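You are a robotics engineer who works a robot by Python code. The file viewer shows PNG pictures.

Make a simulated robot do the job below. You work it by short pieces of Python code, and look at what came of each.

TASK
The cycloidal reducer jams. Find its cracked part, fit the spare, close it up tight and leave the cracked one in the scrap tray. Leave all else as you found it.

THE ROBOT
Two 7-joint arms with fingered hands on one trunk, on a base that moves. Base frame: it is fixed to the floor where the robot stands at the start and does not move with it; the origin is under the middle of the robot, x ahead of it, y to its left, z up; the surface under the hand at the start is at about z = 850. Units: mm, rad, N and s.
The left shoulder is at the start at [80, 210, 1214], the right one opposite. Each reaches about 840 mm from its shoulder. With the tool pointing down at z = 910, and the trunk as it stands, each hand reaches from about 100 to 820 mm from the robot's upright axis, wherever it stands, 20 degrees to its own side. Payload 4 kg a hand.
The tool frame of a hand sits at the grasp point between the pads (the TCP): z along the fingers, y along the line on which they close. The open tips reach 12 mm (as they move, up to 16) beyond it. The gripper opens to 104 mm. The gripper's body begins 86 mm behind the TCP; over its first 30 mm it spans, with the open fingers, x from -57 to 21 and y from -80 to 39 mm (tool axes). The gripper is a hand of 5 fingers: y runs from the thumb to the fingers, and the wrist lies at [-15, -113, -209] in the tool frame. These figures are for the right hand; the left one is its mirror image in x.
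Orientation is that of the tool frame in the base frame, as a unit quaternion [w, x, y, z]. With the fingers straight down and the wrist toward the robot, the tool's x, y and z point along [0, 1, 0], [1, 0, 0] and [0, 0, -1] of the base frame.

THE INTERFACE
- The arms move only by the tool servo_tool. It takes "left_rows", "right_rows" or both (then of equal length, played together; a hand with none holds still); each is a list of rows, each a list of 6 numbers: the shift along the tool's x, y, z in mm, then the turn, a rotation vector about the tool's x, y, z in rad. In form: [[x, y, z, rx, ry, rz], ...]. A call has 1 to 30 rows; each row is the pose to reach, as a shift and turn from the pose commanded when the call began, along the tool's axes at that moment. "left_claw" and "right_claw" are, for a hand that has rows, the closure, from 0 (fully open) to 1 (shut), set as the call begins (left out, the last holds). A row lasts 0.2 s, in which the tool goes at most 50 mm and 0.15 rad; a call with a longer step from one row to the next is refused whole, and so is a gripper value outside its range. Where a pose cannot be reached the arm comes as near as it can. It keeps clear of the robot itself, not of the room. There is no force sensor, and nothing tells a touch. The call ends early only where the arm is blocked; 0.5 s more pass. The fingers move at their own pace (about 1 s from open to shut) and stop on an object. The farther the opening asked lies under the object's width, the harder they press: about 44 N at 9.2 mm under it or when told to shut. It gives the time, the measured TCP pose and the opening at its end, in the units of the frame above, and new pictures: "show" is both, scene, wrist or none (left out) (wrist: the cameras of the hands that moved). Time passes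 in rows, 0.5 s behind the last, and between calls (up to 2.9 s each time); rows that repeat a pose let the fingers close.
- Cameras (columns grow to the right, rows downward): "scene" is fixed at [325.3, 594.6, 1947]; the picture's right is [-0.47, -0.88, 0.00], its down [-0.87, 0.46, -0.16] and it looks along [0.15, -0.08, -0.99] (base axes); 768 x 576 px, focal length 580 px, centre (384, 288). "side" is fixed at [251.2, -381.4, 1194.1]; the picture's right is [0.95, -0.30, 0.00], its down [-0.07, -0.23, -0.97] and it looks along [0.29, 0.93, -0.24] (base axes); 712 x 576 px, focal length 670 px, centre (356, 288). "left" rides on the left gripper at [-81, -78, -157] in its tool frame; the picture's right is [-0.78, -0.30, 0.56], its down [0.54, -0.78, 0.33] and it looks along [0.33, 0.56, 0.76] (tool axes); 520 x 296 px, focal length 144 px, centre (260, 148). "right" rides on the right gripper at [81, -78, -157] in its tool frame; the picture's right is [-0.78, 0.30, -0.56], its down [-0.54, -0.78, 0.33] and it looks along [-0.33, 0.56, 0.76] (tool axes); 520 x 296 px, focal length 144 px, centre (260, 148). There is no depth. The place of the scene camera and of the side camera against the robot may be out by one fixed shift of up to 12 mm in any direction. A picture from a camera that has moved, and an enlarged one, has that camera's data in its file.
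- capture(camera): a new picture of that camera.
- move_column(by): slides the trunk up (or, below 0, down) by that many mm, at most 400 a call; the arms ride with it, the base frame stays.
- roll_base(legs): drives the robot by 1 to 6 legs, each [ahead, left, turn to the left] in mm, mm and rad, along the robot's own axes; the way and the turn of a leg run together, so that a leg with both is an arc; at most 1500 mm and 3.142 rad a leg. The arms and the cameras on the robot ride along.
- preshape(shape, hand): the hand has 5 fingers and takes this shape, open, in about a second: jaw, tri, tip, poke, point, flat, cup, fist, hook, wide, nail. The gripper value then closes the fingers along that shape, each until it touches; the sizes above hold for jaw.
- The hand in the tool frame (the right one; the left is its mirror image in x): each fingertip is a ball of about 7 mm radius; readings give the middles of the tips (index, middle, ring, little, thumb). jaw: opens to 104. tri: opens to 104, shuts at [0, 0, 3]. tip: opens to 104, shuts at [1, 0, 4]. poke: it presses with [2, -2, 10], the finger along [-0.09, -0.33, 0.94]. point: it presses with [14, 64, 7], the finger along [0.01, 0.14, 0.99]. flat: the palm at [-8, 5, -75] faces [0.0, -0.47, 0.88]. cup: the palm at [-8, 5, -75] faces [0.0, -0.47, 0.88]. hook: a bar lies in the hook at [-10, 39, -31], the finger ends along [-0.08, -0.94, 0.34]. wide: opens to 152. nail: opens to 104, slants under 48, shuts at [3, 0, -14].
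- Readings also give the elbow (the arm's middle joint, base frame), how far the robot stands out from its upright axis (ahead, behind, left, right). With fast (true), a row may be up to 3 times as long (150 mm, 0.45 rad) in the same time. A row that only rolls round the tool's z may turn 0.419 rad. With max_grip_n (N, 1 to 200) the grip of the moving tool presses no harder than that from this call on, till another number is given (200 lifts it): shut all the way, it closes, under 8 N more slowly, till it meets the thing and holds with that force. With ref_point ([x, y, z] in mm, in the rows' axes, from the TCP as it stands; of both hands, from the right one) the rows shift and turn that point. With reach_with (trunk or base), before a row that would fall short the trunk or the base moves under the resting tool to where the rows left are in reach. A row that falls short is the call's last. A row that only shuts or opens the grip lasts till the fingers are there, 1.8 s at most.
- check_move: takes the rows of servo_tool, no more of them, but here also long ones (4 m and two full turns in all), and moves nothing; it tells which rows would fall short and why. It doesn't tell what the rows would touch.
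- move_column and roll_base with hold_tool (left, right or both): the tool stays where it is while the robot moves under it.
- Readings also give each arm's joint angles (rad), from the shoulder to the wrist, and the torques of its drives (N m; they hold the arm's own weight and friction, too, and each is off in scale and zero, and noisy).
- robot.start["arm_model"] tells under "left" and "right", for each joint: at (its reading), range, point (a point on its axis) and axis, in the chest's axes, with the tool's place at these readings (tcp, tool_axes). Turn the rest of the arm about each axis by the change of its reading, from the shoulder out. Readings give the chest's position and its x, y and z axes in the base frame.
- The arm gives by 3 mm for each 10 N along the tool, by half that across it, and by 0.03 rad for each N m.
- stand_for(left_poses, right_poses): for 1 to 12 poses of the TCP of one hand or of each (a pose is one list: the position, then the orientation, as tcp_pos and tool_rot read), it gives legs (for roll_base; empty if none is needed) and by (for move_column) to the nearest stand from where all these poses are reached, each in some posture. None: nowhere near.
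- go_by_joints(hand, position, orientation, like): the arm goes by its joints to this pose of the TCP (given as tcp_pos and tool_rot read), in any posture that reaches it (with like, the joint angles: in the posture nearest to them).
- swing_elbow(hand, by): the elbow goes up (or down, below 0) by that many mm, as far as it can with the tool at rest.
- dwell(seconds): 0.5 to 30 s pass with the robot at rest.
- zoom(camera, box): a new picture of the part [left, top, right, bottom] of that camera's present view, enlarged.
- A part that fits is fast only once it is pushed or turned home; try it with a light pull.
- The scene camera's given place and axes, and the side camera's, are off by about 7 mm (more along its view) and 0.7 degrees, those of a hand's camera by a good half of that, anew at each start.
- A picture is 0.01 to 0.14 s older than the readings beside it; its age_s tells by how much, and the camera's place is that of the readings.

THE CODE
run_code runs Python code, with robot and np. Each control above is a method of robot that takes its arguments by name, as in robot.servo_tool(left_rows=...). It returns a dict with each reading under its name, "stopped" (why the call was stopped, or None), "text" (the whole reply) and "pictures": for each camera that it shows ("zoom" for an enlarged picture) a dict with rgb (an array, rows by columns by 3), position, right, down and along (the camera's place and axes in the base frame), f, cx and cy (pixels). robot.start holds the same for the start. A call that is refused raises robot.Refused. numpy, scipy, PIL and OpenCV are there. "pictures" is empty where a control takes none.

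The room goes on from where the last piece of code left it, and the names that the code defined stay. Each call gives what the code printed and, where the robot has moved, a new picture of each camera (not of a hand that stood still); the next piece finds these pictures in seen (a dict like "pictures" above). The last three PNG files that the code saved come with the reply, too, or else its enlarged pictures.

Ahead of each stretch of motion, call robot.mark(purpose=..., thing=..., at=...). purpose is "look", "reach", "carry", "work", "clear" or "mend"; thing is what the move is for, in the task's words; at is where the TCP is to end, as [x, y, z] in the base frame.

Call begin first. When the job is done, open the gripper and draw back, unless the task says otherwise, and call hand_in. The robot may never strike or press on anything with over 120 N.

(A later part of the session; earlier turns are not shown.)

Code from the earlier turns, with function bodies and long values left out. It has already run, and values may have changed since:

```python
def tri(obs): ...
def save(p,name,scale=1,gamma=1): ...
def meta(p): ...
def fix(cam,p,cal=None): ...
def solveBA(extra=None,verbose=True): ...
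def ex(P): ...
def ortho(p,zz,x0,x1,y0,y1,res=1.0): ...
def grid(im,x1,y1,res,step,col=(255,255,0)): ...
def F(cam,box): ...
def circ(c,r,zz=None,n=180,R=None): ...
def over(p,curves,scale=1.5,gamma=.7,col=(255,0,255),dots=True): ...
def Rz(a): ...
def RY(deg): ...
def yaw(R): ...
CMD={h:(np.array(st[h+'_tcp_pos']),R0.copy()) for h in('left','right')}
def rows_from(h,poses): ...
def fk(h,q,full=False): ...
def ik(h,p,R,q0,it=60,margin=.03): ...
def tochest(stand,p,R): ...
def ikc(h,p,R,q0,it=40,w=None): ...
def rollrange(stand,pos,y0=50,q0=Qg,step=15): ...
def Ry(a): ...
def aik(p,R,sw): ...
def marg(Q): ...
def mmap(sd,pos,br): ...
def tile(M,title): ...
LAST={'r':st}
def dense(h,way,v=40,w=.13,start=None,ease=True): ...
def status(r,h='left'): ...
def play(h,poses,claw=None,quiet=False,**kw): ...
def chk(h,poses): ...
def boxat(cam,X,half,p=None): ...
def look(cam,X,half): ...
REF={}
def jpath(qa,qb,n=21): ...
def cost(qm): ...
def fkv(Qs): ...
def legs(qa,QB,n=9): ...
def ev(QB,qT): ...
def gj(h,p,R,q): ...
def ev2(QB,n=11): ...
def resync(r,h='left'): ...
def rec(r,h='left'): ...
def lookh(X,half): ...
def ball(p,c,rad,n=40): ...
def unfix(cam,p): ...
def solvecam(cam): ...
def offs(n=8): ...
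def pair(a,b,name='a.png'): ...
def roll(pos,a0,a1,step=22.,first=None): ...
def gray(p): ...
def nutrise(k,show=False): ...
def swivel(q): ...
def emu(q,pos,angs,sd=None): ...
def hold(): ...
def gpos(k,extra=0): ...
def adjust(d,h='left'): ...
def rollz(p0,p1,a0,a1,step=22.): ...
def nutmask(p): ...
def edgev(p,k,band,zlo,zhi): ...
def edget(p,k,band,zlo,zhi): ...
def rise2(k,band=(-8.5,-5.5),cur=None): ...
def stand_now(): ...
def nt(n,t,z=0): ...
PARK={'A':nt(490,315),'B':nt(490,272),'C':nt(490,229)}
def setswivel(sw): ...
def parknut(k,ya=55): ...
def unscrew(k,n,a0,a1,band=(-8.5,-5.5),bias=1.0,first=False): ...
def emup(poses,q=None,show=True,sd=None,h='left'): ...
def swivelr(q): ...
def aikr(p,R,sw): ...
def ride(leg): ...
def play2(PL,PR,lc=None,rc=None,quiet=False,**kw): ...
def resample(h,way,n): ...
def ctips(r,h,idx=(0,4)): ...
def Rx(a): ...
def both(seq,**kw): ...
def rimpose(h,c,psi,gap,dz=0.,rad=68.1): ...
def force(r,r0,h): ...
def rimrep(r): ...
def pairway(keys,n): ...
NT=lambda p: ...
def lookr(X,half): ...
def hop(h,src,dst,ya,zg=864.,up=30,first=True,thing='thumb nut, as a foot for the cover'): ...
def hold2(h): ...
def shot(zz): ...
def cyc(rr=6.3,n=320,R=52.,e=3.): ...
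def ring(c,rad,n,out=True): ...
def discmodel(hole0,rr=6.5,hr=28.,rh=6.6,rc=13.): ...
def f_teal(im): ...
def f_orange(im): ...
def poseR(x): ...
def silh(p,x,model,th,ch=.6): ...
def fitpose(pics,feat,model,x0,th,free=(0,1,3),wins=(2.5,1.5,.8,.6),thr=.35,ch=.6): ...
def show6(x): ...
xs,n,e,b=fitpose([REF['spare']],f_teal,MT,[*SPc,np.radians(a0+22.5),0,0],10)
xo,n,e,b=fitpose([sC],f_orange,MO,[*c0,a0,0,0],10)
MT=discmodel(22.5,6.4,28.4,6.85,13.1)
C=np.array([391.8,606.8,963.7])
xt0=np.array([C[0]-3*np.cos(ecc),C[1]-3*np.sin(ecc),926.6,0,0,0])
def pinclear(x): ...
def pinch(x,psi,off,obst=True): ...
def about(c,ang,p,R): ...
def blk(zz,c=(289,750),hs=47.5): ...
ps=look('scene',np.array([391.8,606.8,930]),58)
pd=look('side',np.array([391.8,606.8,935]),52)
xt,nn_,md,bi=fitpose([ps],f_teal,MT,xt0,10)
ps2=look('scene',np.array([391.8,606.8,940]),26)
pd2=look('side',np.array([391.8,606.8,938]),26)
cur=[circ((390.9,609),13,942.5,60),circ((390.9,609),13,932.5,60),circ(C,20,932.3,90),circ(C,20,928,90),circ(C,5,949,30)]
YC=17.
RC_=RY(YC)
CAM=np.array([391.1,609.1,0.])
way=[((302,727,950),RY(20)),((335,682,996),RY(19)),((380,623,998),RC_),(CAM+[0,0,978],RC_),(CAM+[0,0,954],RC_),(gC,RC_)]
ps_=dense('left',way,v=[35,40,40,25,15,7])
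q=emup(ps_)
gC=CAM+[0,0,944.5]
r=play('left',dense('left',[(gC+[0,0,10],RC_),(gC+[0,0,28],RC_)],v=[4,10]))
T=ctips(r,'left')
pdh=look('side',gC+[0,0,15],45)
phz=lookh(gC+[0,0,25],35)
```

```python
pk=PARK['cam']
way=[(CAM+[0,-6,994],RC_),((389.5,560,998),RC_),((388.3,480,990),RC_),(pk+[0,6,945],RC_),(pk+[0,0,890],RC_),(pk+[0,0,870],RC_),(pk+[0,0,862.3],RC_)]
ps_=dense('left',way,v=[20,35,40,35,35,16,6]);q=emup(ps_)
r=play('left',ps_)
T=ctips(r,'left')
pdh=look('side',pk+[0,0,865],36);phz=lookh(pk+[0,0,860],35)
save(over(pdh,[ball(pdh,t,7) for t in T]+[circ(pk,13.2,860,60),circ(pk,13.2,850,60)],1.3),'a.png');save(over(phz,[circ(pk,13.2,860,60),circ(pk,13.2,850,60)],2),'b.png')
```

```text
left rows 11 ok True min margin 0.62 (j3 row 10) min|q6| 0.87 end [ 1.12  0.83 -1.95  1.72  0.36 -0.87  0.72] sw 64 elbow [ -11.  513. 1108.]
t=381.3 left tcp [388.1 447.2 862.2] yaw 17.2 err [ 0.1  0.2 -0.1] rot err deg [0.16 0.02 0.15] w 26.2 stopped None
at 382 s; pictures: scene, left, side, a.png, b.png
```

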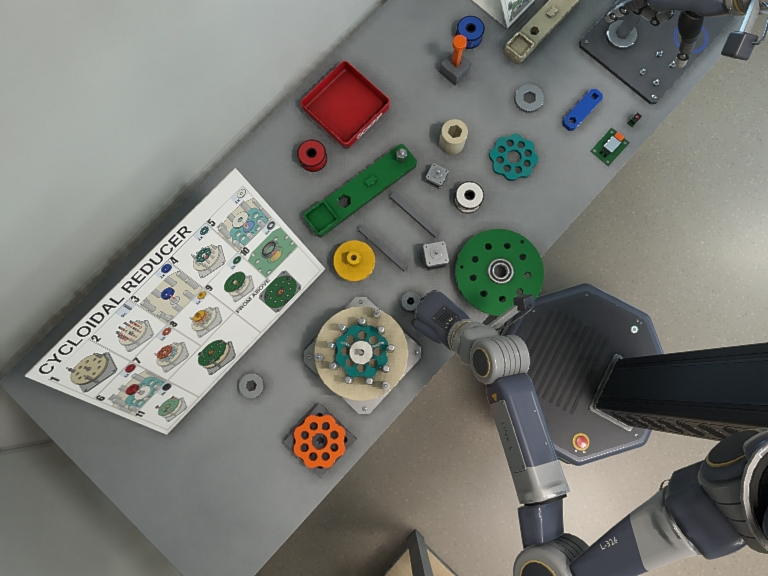

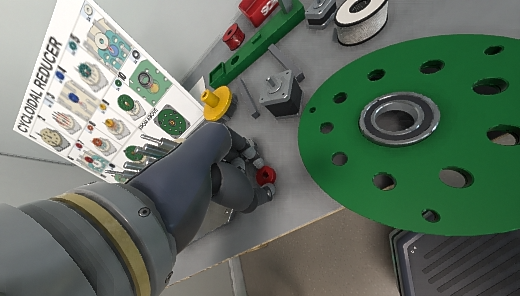

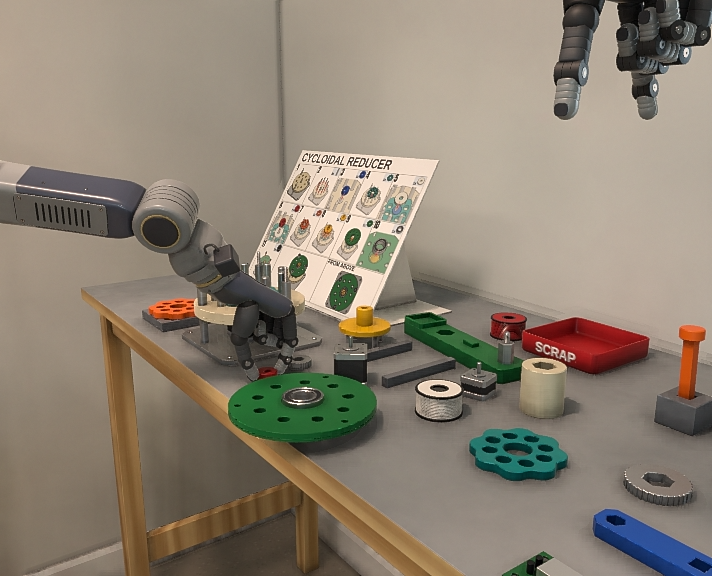

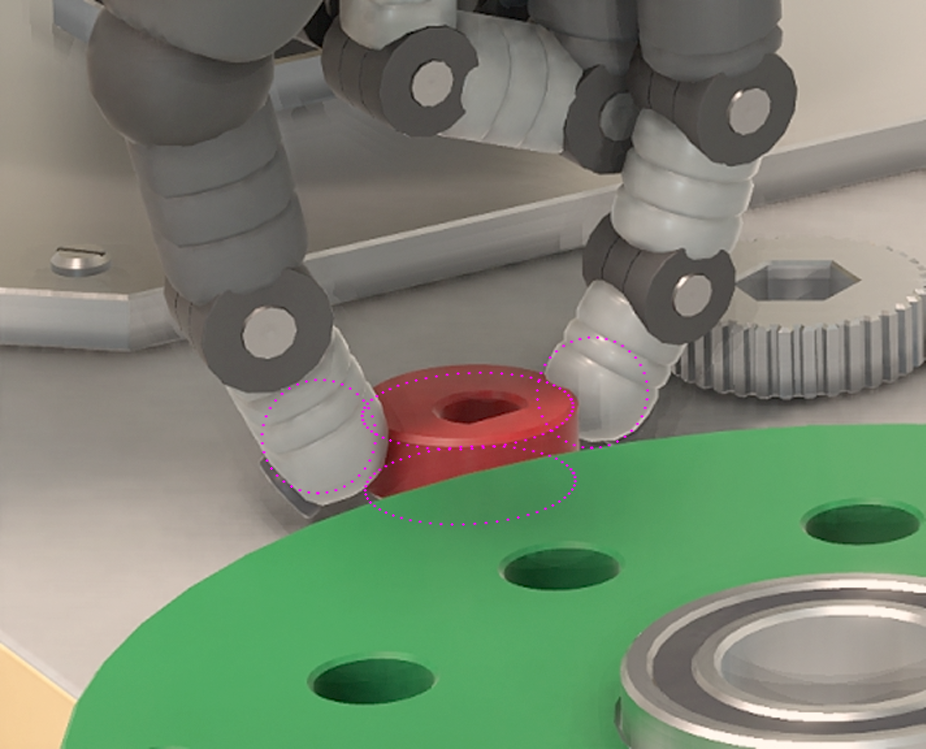

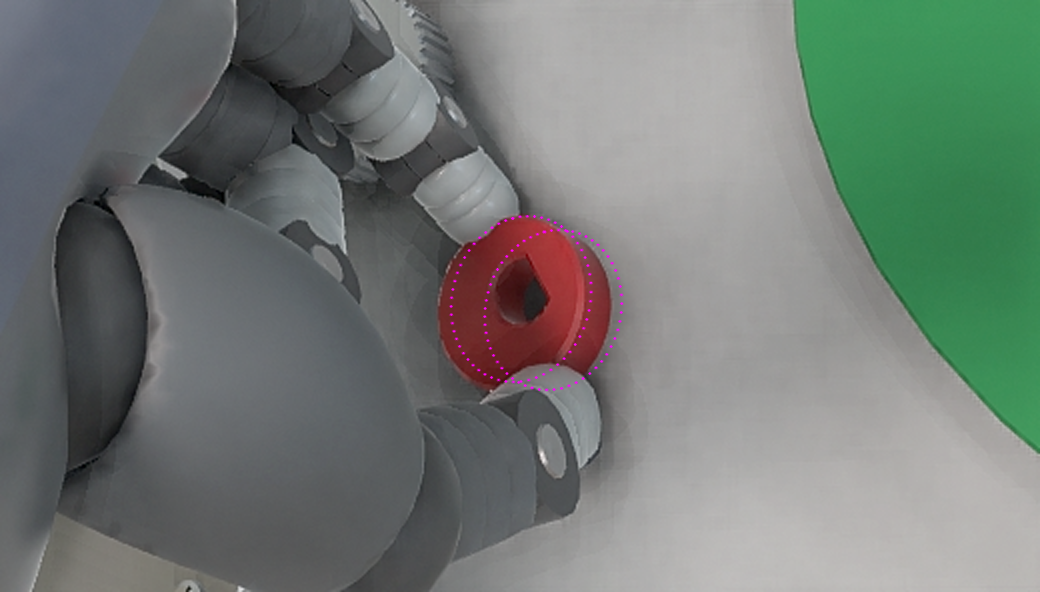

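```python
YS_=15.;RS_=RY(YS_);uS=np.array([np.cos(np.radians(YS_)),np.sin(np.radians(YS_)),0]);vS=np.array([-uS[1],uS[0],0])
gS=np.array([C[0],C[1],936.3])+.5*uS-.6*vS
robot.mark(purpose='clear',thing='red cam',at=list(map(float,pk+[0,0,900])))
play('left',hold2('left'),claw=.595,quiet=True)
robot.mark(purpose='reach',thing='white spacer',at=list(map(float,gS)))
way=[(pk+[0,0,885],RC_),(pk+[0,6,945],RC_),((389,485,992),RY(16)),((391,580,998),RS_),(gS+[0,-4,48],RS_),(gS+[0,0,32],RS_),(gS+[0,0,12],RS_),(gS+[0,0,1.5],RS_)]
ps_=dense('left',way,v=[15,35,40,40,30,22,14,6]);q=emup(ps_)
r=play('left',ps_)
T=ctips(r,'left');print(T,r['left_fingertips'])
pdh=look('side',gS+[0,0,10],50);phz=lookh(gS,40)
save(over(pdh,[ball(pdh,t,7) for t in T],1.4),'a.png');save(over(phz,[ball(phz,t,7) for t in T]+[circ(C,20,932.3,60)],2),'b.png')
pcam=look('scene',pk+[0,0,860],24);REF['s_campark']=pcam;save(over(pcam,[circ(pk,13.2,860,60)],1),'c.png')
```

```text
left rows 13 ok True min margin 0.64 (j3 row 0) min|q6| 0.81 end [ 1.12  1.11 -1.65  1.47  1.05 -0.81  0.11] sw 74 elbow [ -18.  555. 1173.]
t=386.3 left tcp [392.5 606.2 937.8] yaw 15.1 err [ 0.06 -0.15  0.  ] rot err deg [ 0.04 -0.32  0.11] w 43.9 stopped None
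[[419.07 613.59 933.4 ]
 [364.35 599.13 936.  ]] [[0.1, 27.6, 4.4], [7.9, -3.5, -47.4], [25.1, -7.9, -55.0], [37.5, -7.8, -62.5], [0.3, -29.0, 1.8]]
at 388 s; pictures: scene, left, side, a.png, b.png, c.png
```

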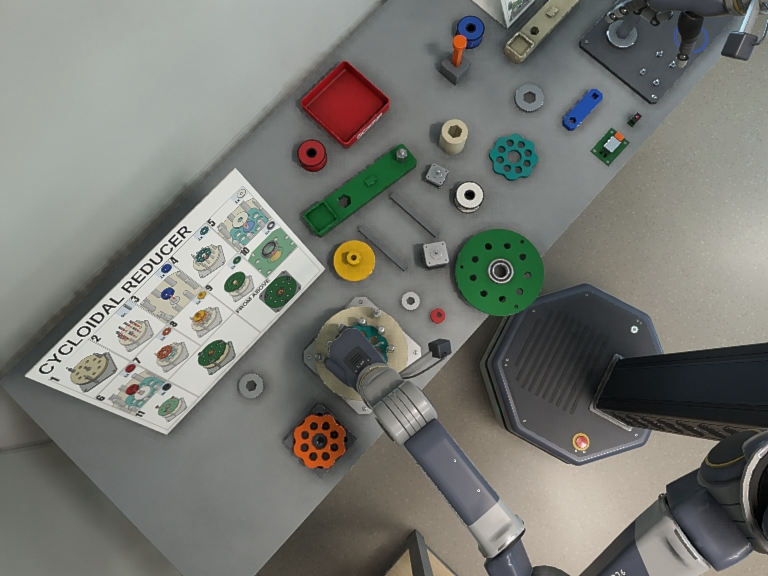

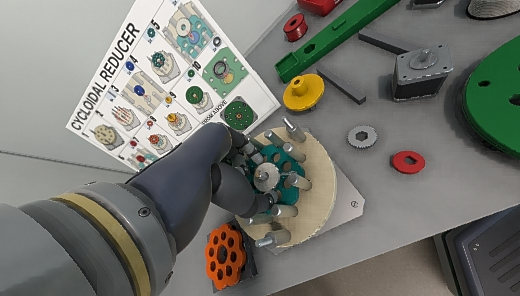

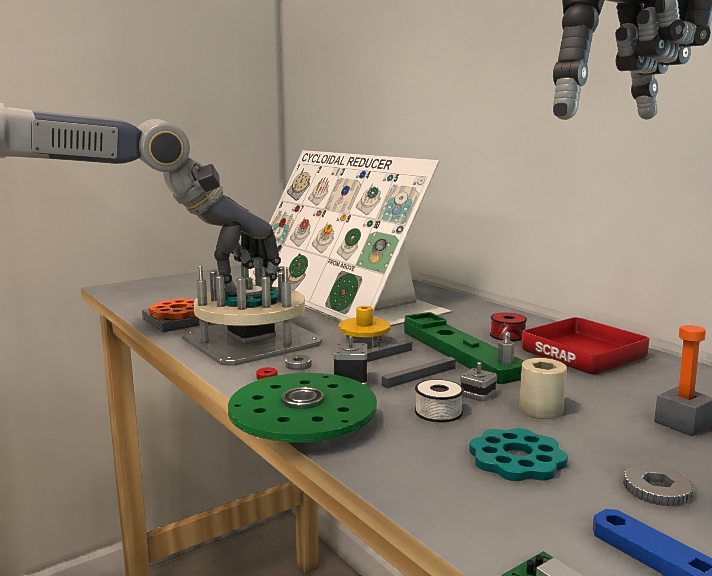

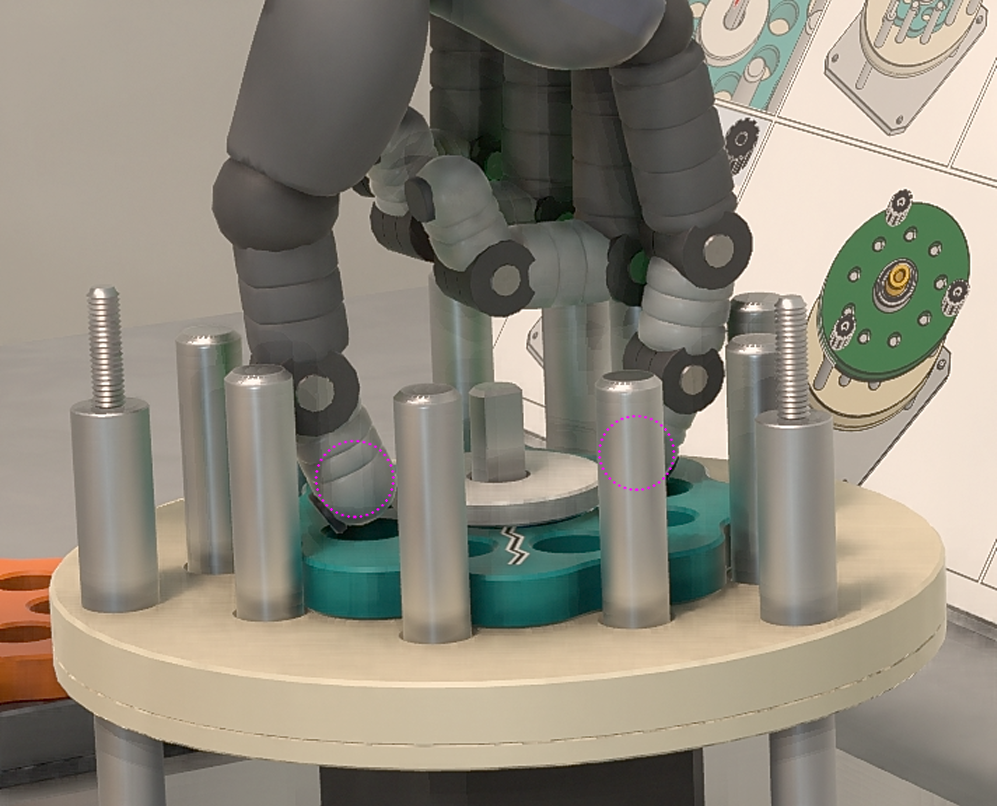

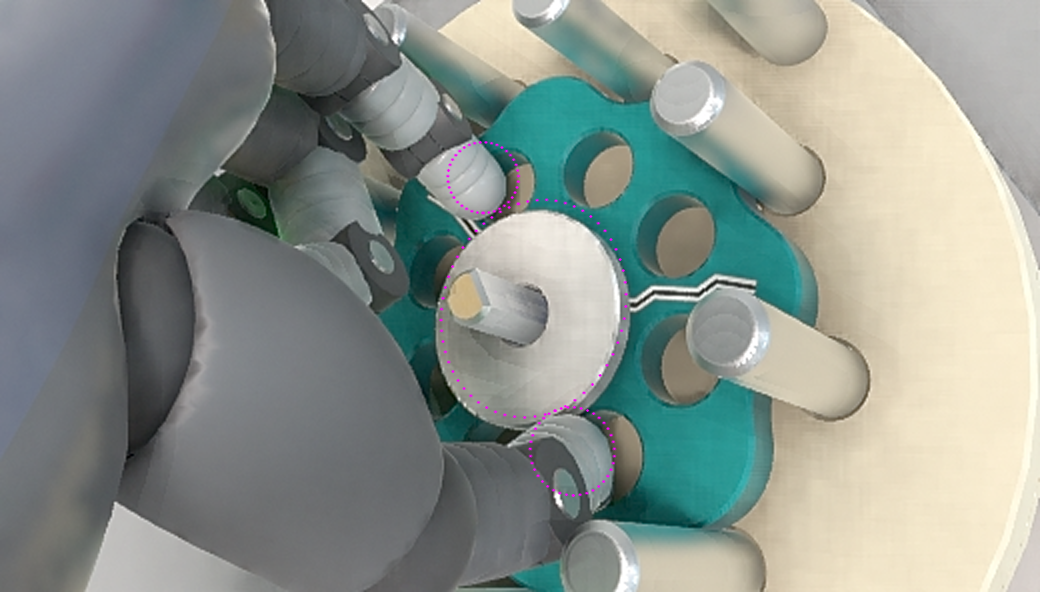

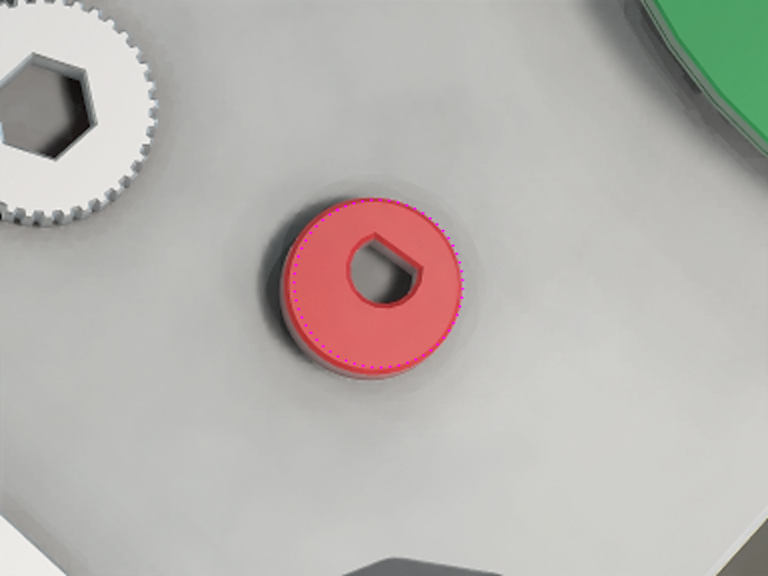

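```python
gS=np.array([C[0],C[1],935.3])+.5*uS-.9*vS
play('left',[(gS,RS_)],quiet=True)
robot.mark(purpose='carry',thing='white spacer',at=list(map(float,pk+[0,0,868])))
r=play('left',hold2('left'),claw=1,max_grip_n=4);print(ctips(r,'left'),r['left_fingertips'])
assert r['left_width']>33
r=play('left',dense('left',[(gS+[0,0,8],RS_),(gS+[0,0,32],RS_)],v=[4,8]))
T=ctips(r,'left');print(T)
pdh=look('side',gS+[0,0,20],45);phz=lookh(gS+[0,0,27],38)
save(over(pdh,[ball(pdh,t,7) for t in T]+[circ(C,20,932+32,60)],1.3),'a.png');save(over(phz,[ball(phz,t,7) for t in T]+[circ(C,20,932+32,60)],2),'b.png')
```

```text
t=391.8 left tcp [392.2 605.5 934.8] yaw 15.1 err [-0.32 -0.56 -0.5 ] rot err deg [ 0.04 -0.32  0.11] w 29.1 stopped None
[[417.25 612.27 930.9 ]
 [371.09 599.08 931.4 ]] [[-0.4, 25.5, 4.4], [7.9, -3.5, -47.4], [25.1, -7.9, -55.0], [37.5, -7.8, -62.5], [-1.2, -22.5, 3.9]]
Traceback (most recent call last):
  File "code99", line 5, in <module>
    assert r['left_width']>33
           ^^^^^^^^^^^^^^^^^^
AssertionError
at 392 s; pictures: scene, left, side
```

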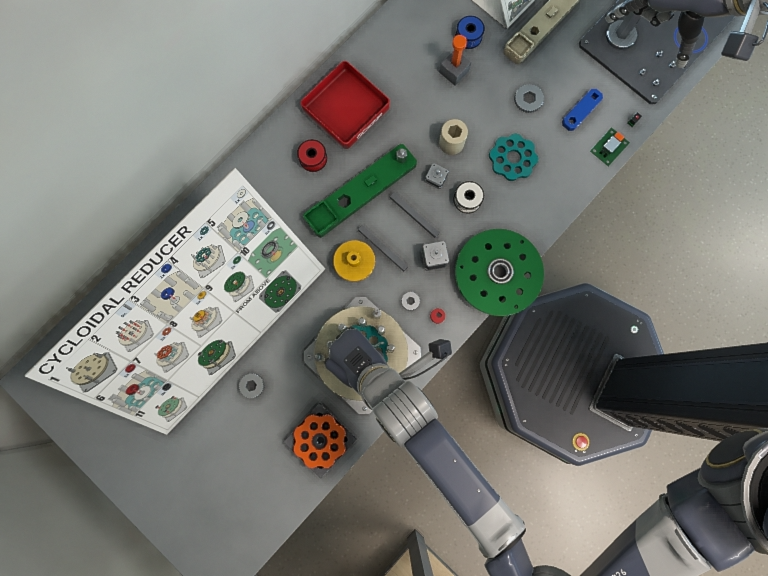

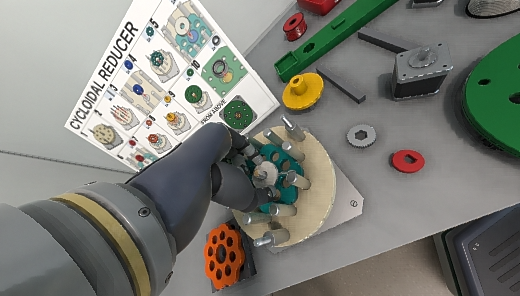

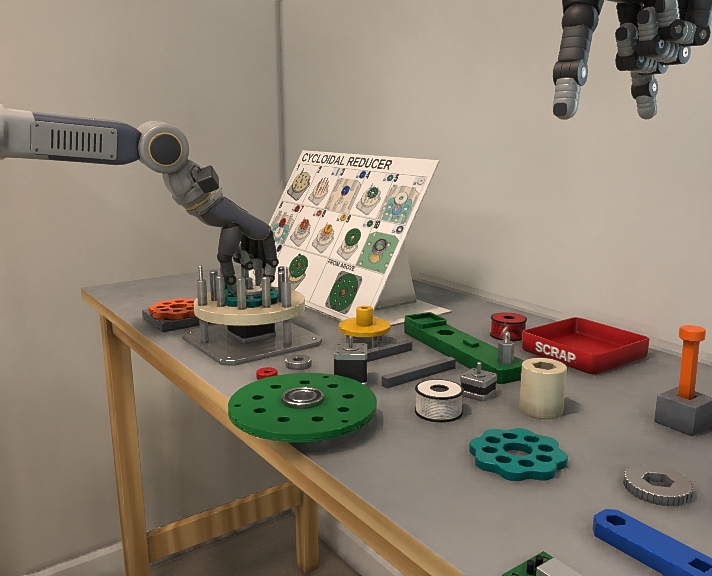

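```python
T=ctips(r,'left');print(T)
pdh=look('side',gS+[0,0,5],40);phz=lookh(gS+[0,0,0],38)
save(over(pdh,[ball(pdh,t,7) for t in T]+[circ(C,20,932,60)],1.5),'a.png');save(over(phz,[ball(phz,t,7) for t in T]+[circ(C,20,932,60)],2),'b.png')
```

```text
[[417.25 612.27 930.9 ]
 [371.09 599.08 931.4 ]]
at 394 s; pictures: a.png, b.png
```

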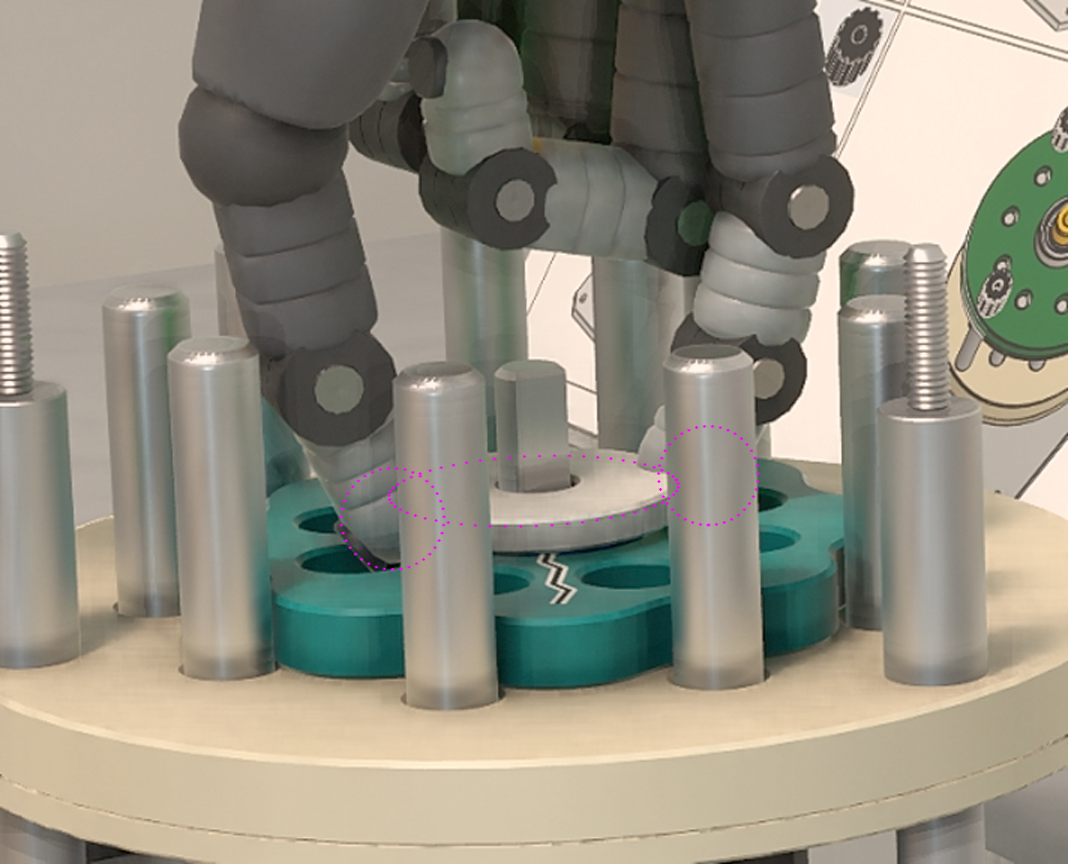

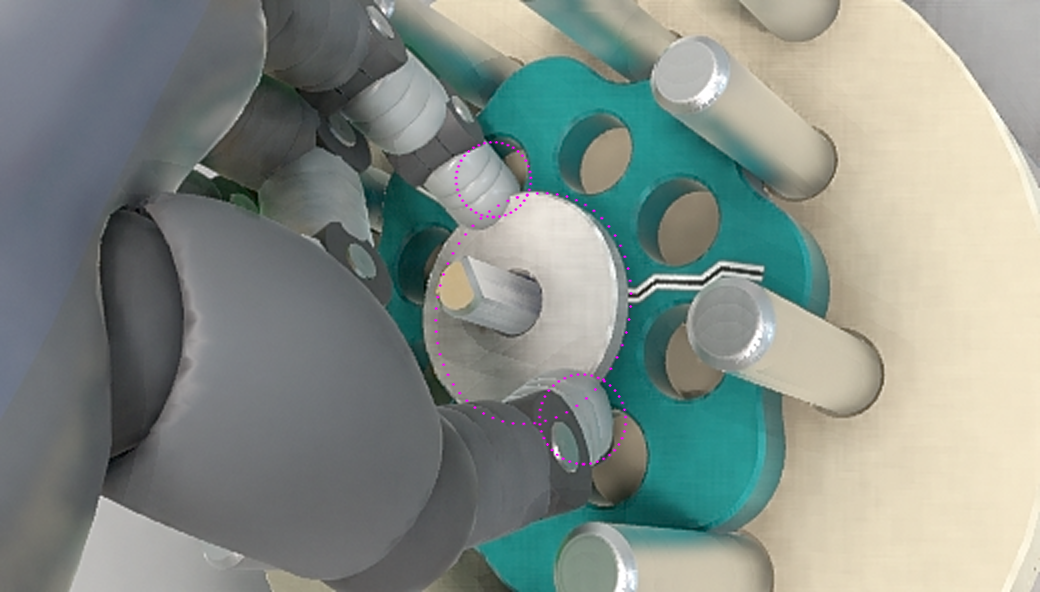

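```python
r=robot.dwell(seconds=.5);LAST['r']=r;status(r);print(r['left_fingertips']);T=ctips(r,'left');print(T)
pdh=look('side',gS+[0,0,0],32);phz=lookh(gS+[0,0,-3],32)
save(over(pdh,[ball(pdh,t,7) for t in T],1.5),'a.png');save(over(phz,[ball(phz,t,7) for t in T],2),'b.png')
```

```text
t=396.6 left tcp [393.3 606.5 936.4] yaw 15.1 err [0.78 0.44 1.1 ] rot err deg [ 0.04 -0.32  0.11] w 30.4 stopped None
[[-1.1, 21.5, 4.4], [7.9, -3.8, -54.5], [24.5, -5.1, -61.4], [35.7, -6.0, -67.7], [-1.5, -22.0, 2.7]]
[[413.57 610.56 930.9 ]
 [371.65 598.92 932.6 ]]
at 397 s; pictures: scene, side, a.png, b.png
```

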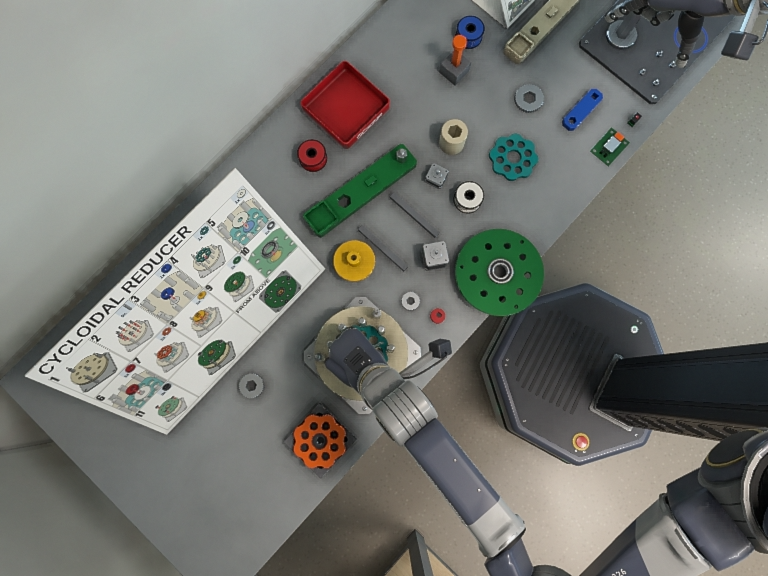

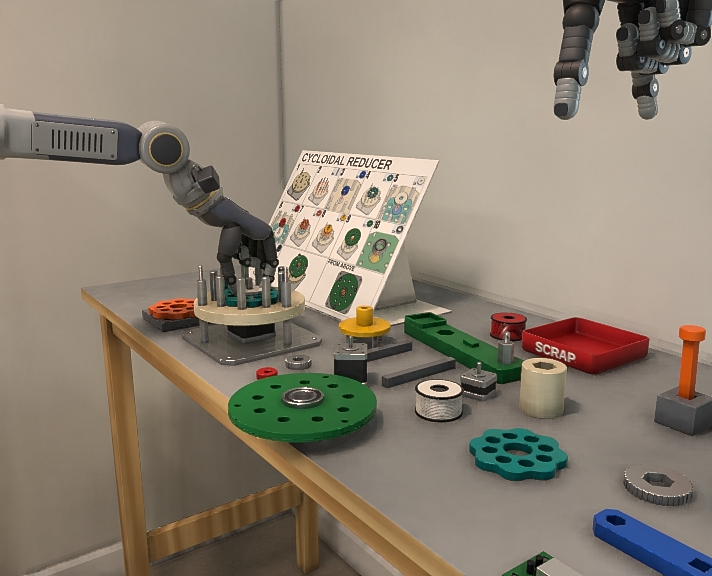

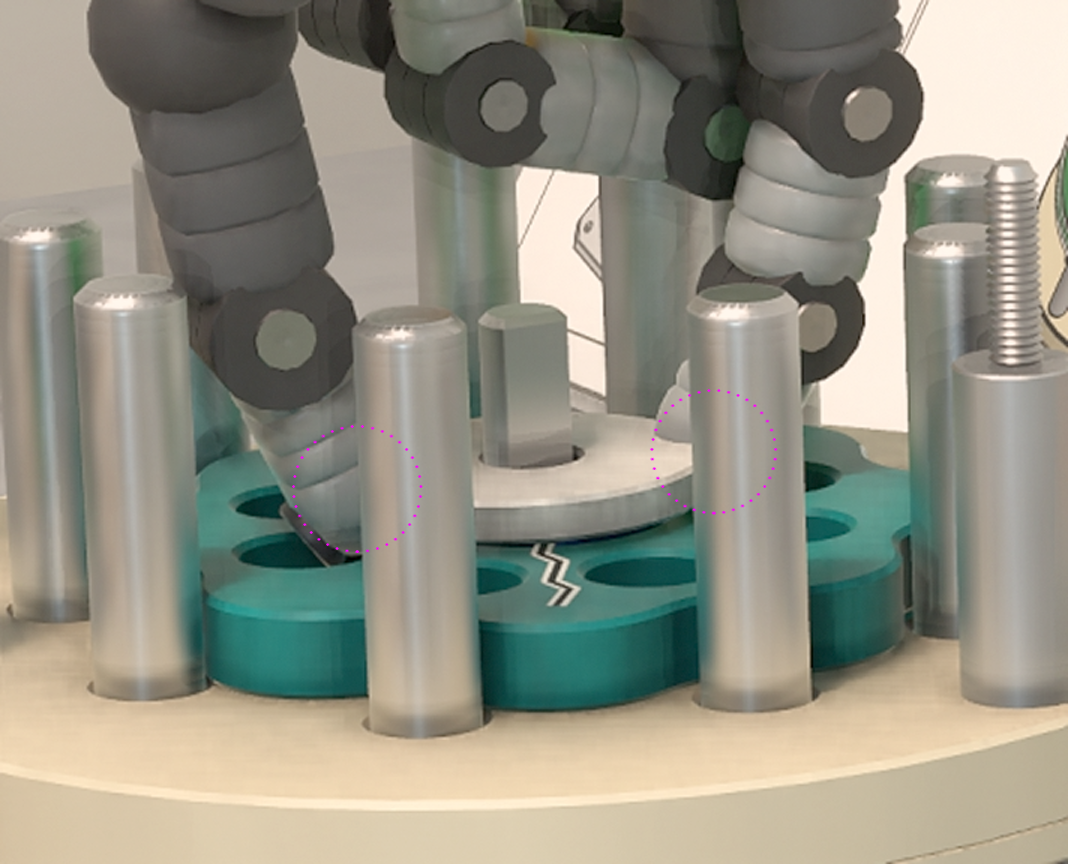

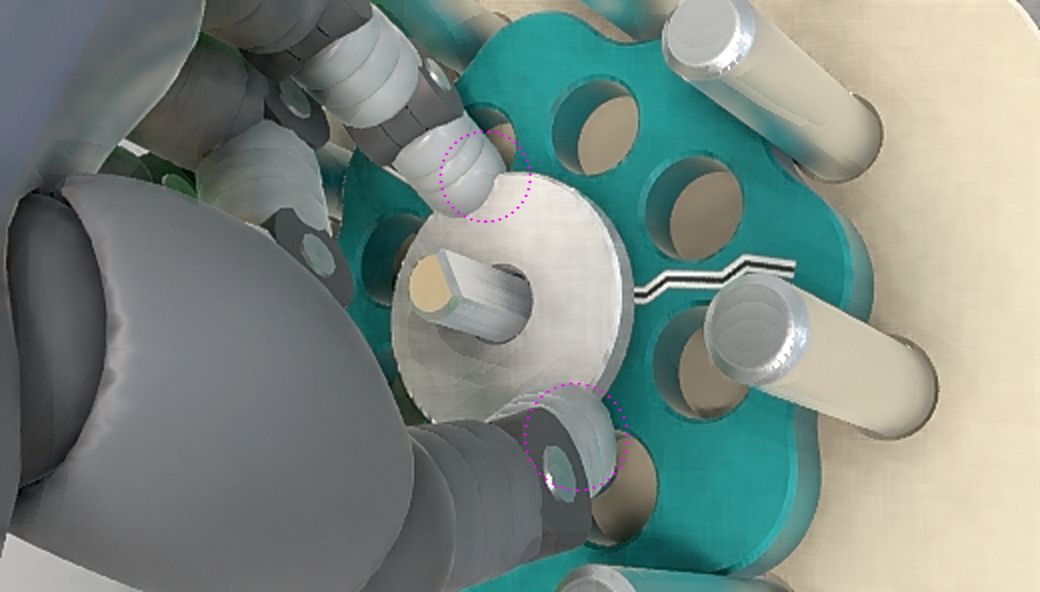

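```python
r=play('left',dense('left',[(gS+[0,0,8],RS_),(gS+[0,0,32],RS_)],v=[4,8]))
T=ctips(r,'left');print(T,r['left_fingertips'])
pdh=look('side',gS+[0,0,20],45);phz=lookh(gS+[0,0,27],38)
save(over(pdh,[ball(pdh,t,7) for t in T]+[circ(C,20,932+32,60)],1.3),'a.png');save(over(phz,[ball(phz,t,7) for t in T]+[circ(C,20,932+32,60)],2),'b.png')
```

```text
t=400.5 left tcp [392.5 605.6 967.8] yaw 15.1 err [-0.02 -0.46  0.5 ] rot err deg [ 0.04 -0.32  0.11] w 25.8 stopped None
[[412.24 611.66 962.7 ]
 [374.16 601.14 964.3 ]] [[0.3, 20.5, 4.6], [7.7, -4.4, -54.2], [25.5, -5.0, -61.2], [35.9, -7.0, -66.8], [0.0, -19.0, 3.0]]
at 401 s; pictures: scene, left, side, a.png, b.png
```

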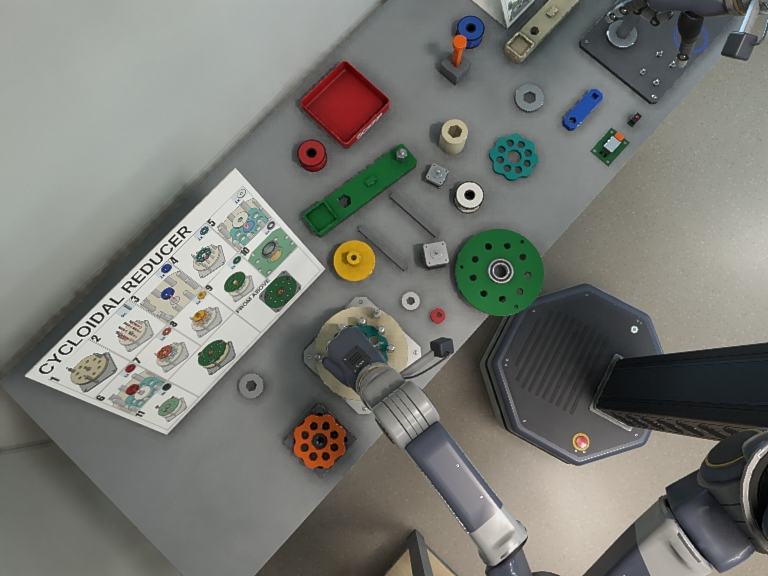

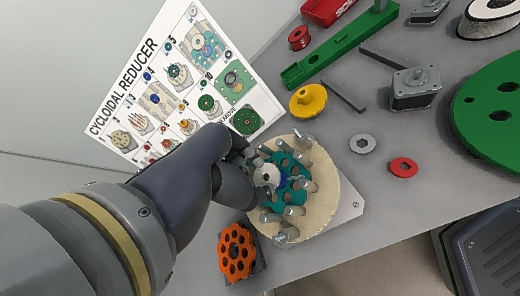

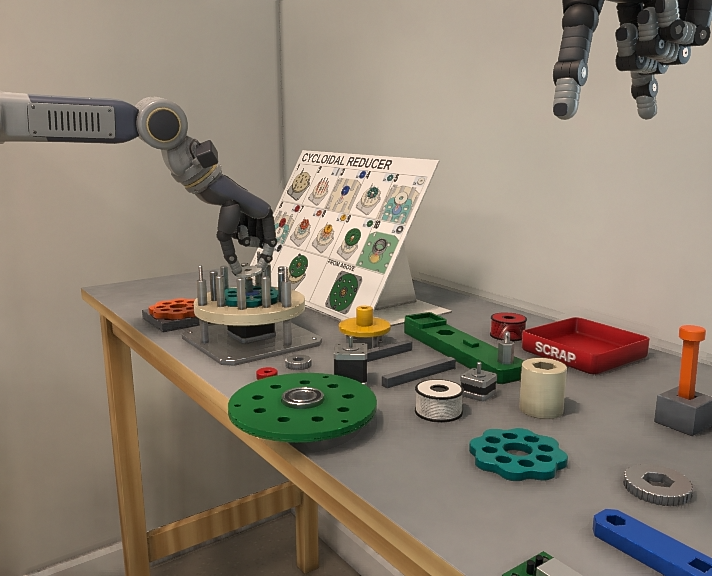

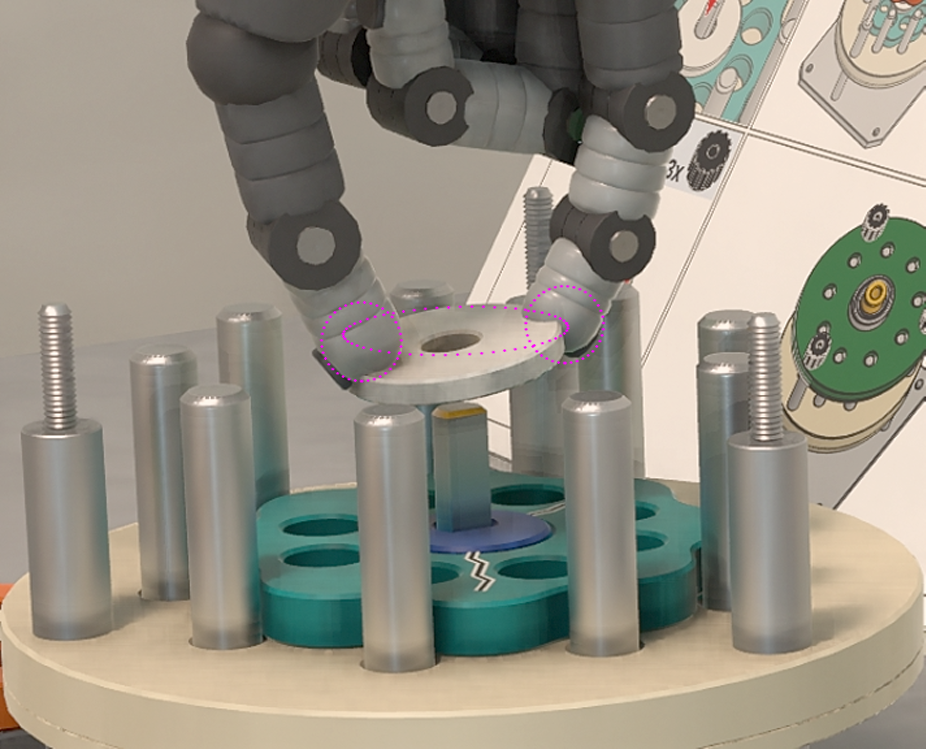

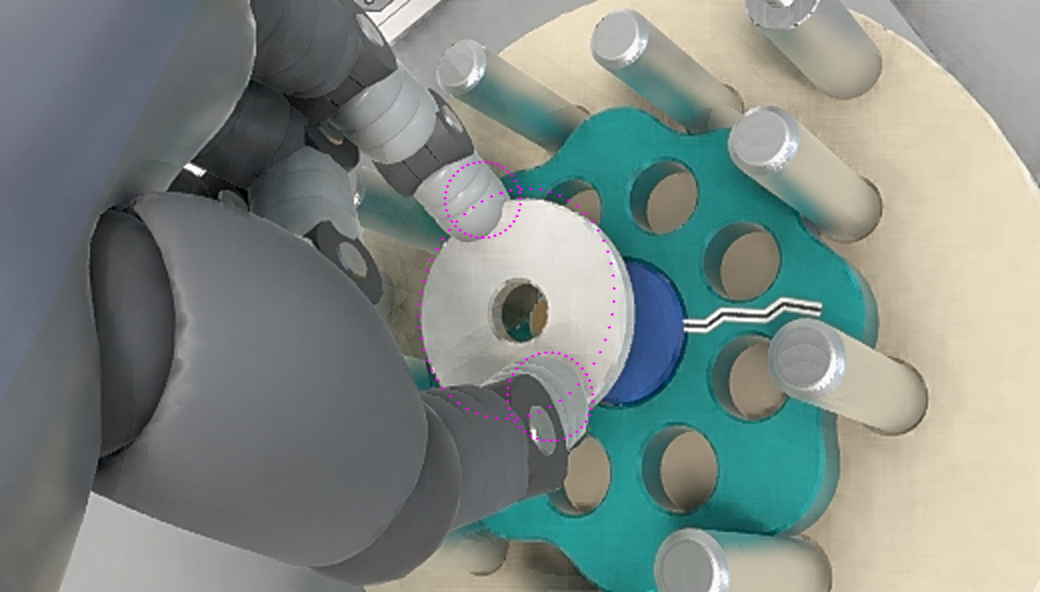

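```python
pdh2=look('side',gS+[0,0,20],45);phz2=lookh(gS+[0,0,27],38)
d_=np.abs(pdh2['rgb'].astype(int)-pdh['rgb']).max(2);print(np.percentile(d_,[50,99,99.9]))
pz=look('side',gS+[0,0,27],26)
save(over(pz,[],1.5),'a.png');save(np.clip(d_*4,0,255).astype(np.uint8),'b.png')
# the sheet's pictures of the spacer
sc=look('scene',np.array([700.,640,930]),60);save(sc,'c.png',1.3)
```

```text
[ 1. 16. 58.]
at 404 s; pictures: a.png, b.png, c.png
```

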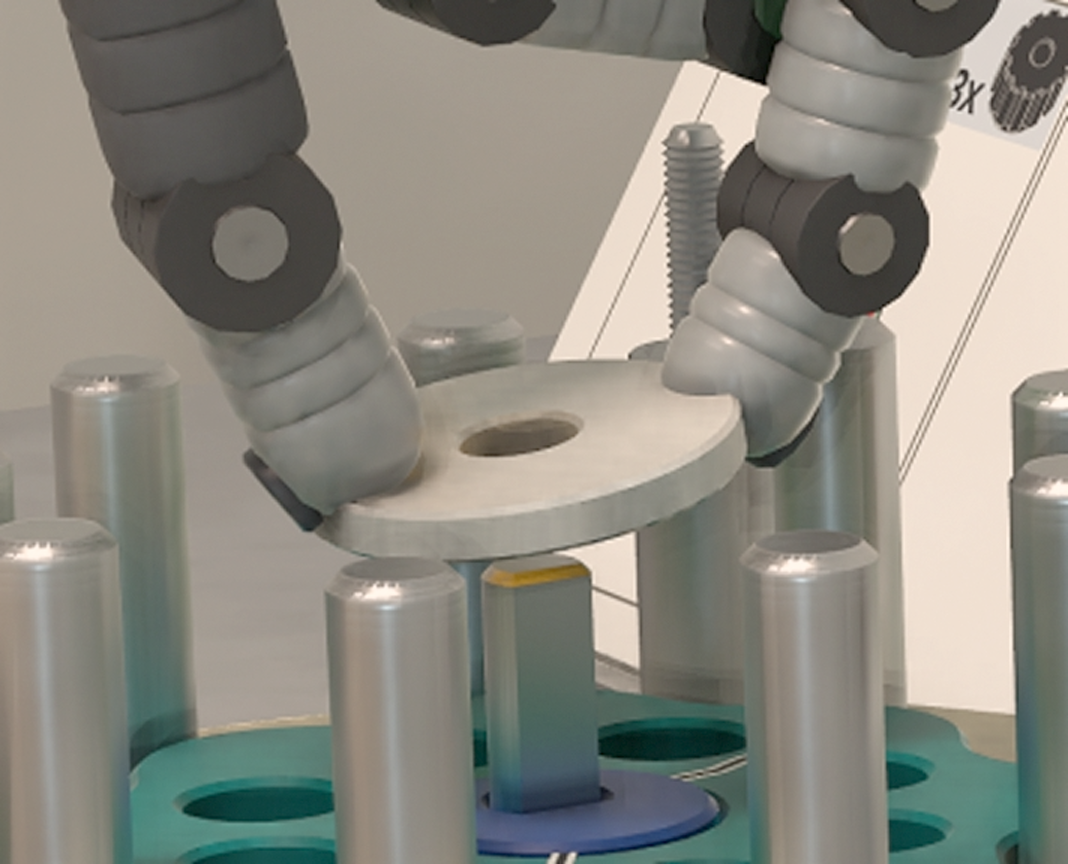

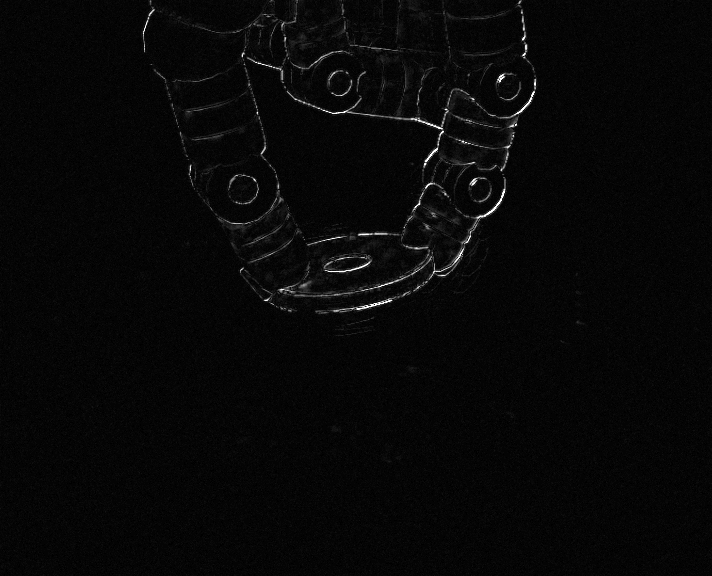

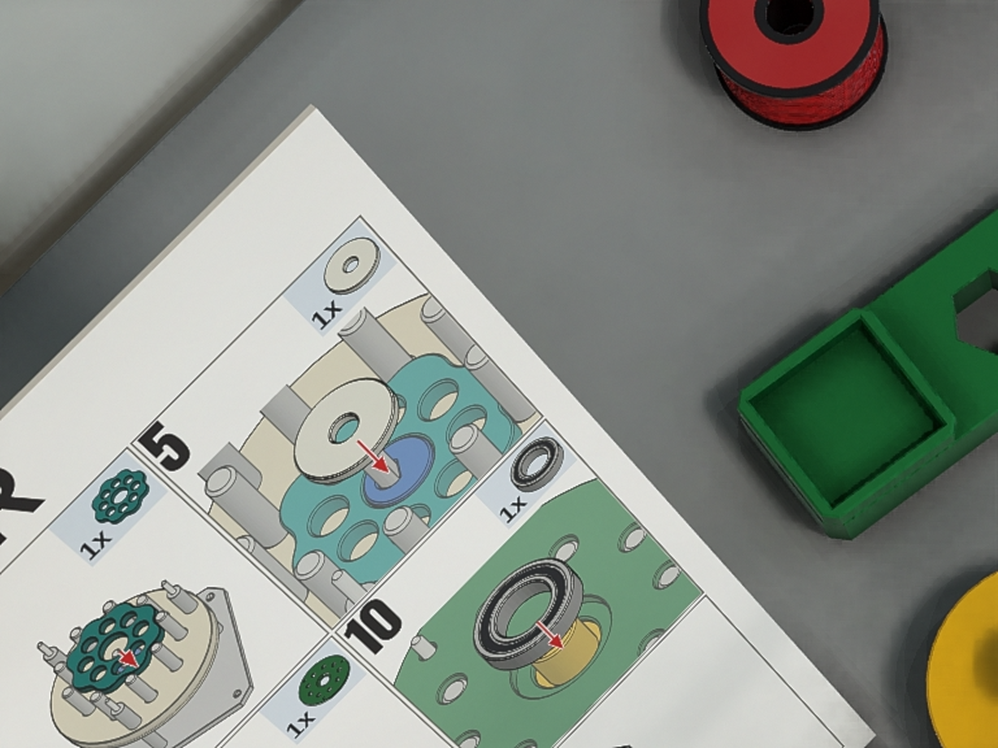

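```python
X,e=tri([(pz,521/1.5,433/1.5),(phz,520/2,311/2)]);print(X,e,X-CMD['left'][0])
X2,e=tri([(pz,521/1.5,433/1.5),(phz,(520+14)/2,(311-3)/2)]);print(X2,e,X2-CMD['left'][0])
def f_red(im): im=im.astype(np.float32);return np.clip((im[...,0]-(im[...,1]+im[...,2])/2)/(im.sum(2)/3+12)*1.6,0,1)
MC=ring((0,0),13.4,72)
xc,nn_,md,bi=fitpose([REF['s_campark']],f_red,MC,[388,447.5,860,0,0,0],10,free=(0,1),ch=.3);print(xc,nn_,md,bi)
xc0,nn_,md,bi=fitpose([REF['s_camz']],f_red,MC,[391,609,942,0,0,0],10,free=(0,1),ch=.3);print(xc0,nn_,md,bi)
pb=look('scene',np.array([391.8,606.8,940]),60);save(pb,'a.png',1.3)
```

```text
[390.6  606.63 961.92] [np.float64(0.41936737157430853), np.float64(0.4193673715742434)] [-1.91  0.57 -5.38]
[390.19 603.32 962.68] [np.float64(0.36834378947203433), np.float64(0.3683437894720313)] [-2.32 -2.74 -4.62]
[387.76 447.26 860.     0.     0.     0.  ] [53] 0.11215759096931038 -0.08266010985650143
[390.83 608.86 942.     0.     0.     0.  ] [41] 0.05819820369773938 -0.047927297420945265
at 406 s; pictures: a.png
```

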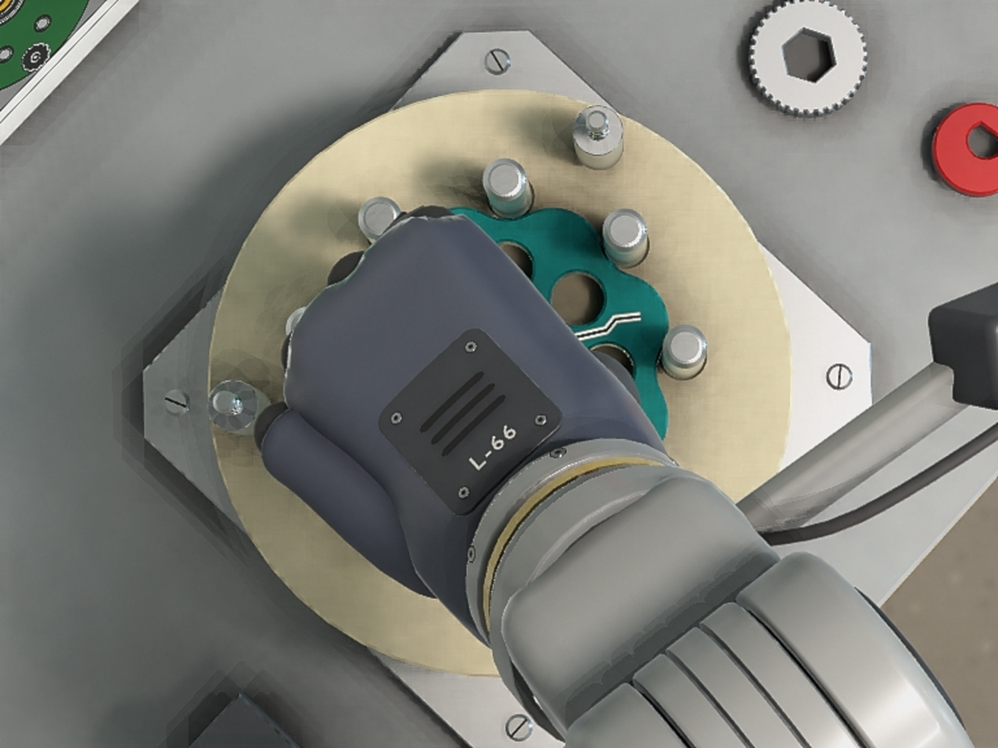

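```python
ps0=np.array([389.9,448.3,0]);PARK['spacerT']=ps0+[0,0,870.2]
way=[(gS*[1,1,0]+[0,-6,994],RS_),((391,560,998),RS_),((390,480,990),RS_),(ps0+[0,6,945],RS_),(ps0+[0,0,895],RS_),(ps0+[0,0,877],RS_),(PARK['spacerT'],RS_)]
ps_=dense('left',way,v=[16,28,32,30,28,14,5]);q=emup(ps_)
r=play('left',ps_)
T=ctips(r,'left')
pdh=look('side',pk+[0,0,868],34);phz=lookh(pk+[0,0,862],35)
save(over(pdh,[circ(xc[:3],20,864,60)],1.3),'a.png');save(over(phz,[circ(xc[:3],20,864,60)],2),'b.png')
```

```text
left rows 13 ok True min margin 0.64 (j3 row 12) min|q6| 0.87 end [ 1.11  0.85 -1.92  1.72  0.41 -0.87  0.67] sw 64 elbow [ -10.  518. 1113.]
t=411.2 left tcp [390.6 448.1 871.8] yaw 15.1 err [ 0.7 -0.2  1.6] rot err deg [ 0.04 -0.32  0.11] w 26.1 stopped None
at 412 s; pictures: scene, left, side, a.png, b.png
```

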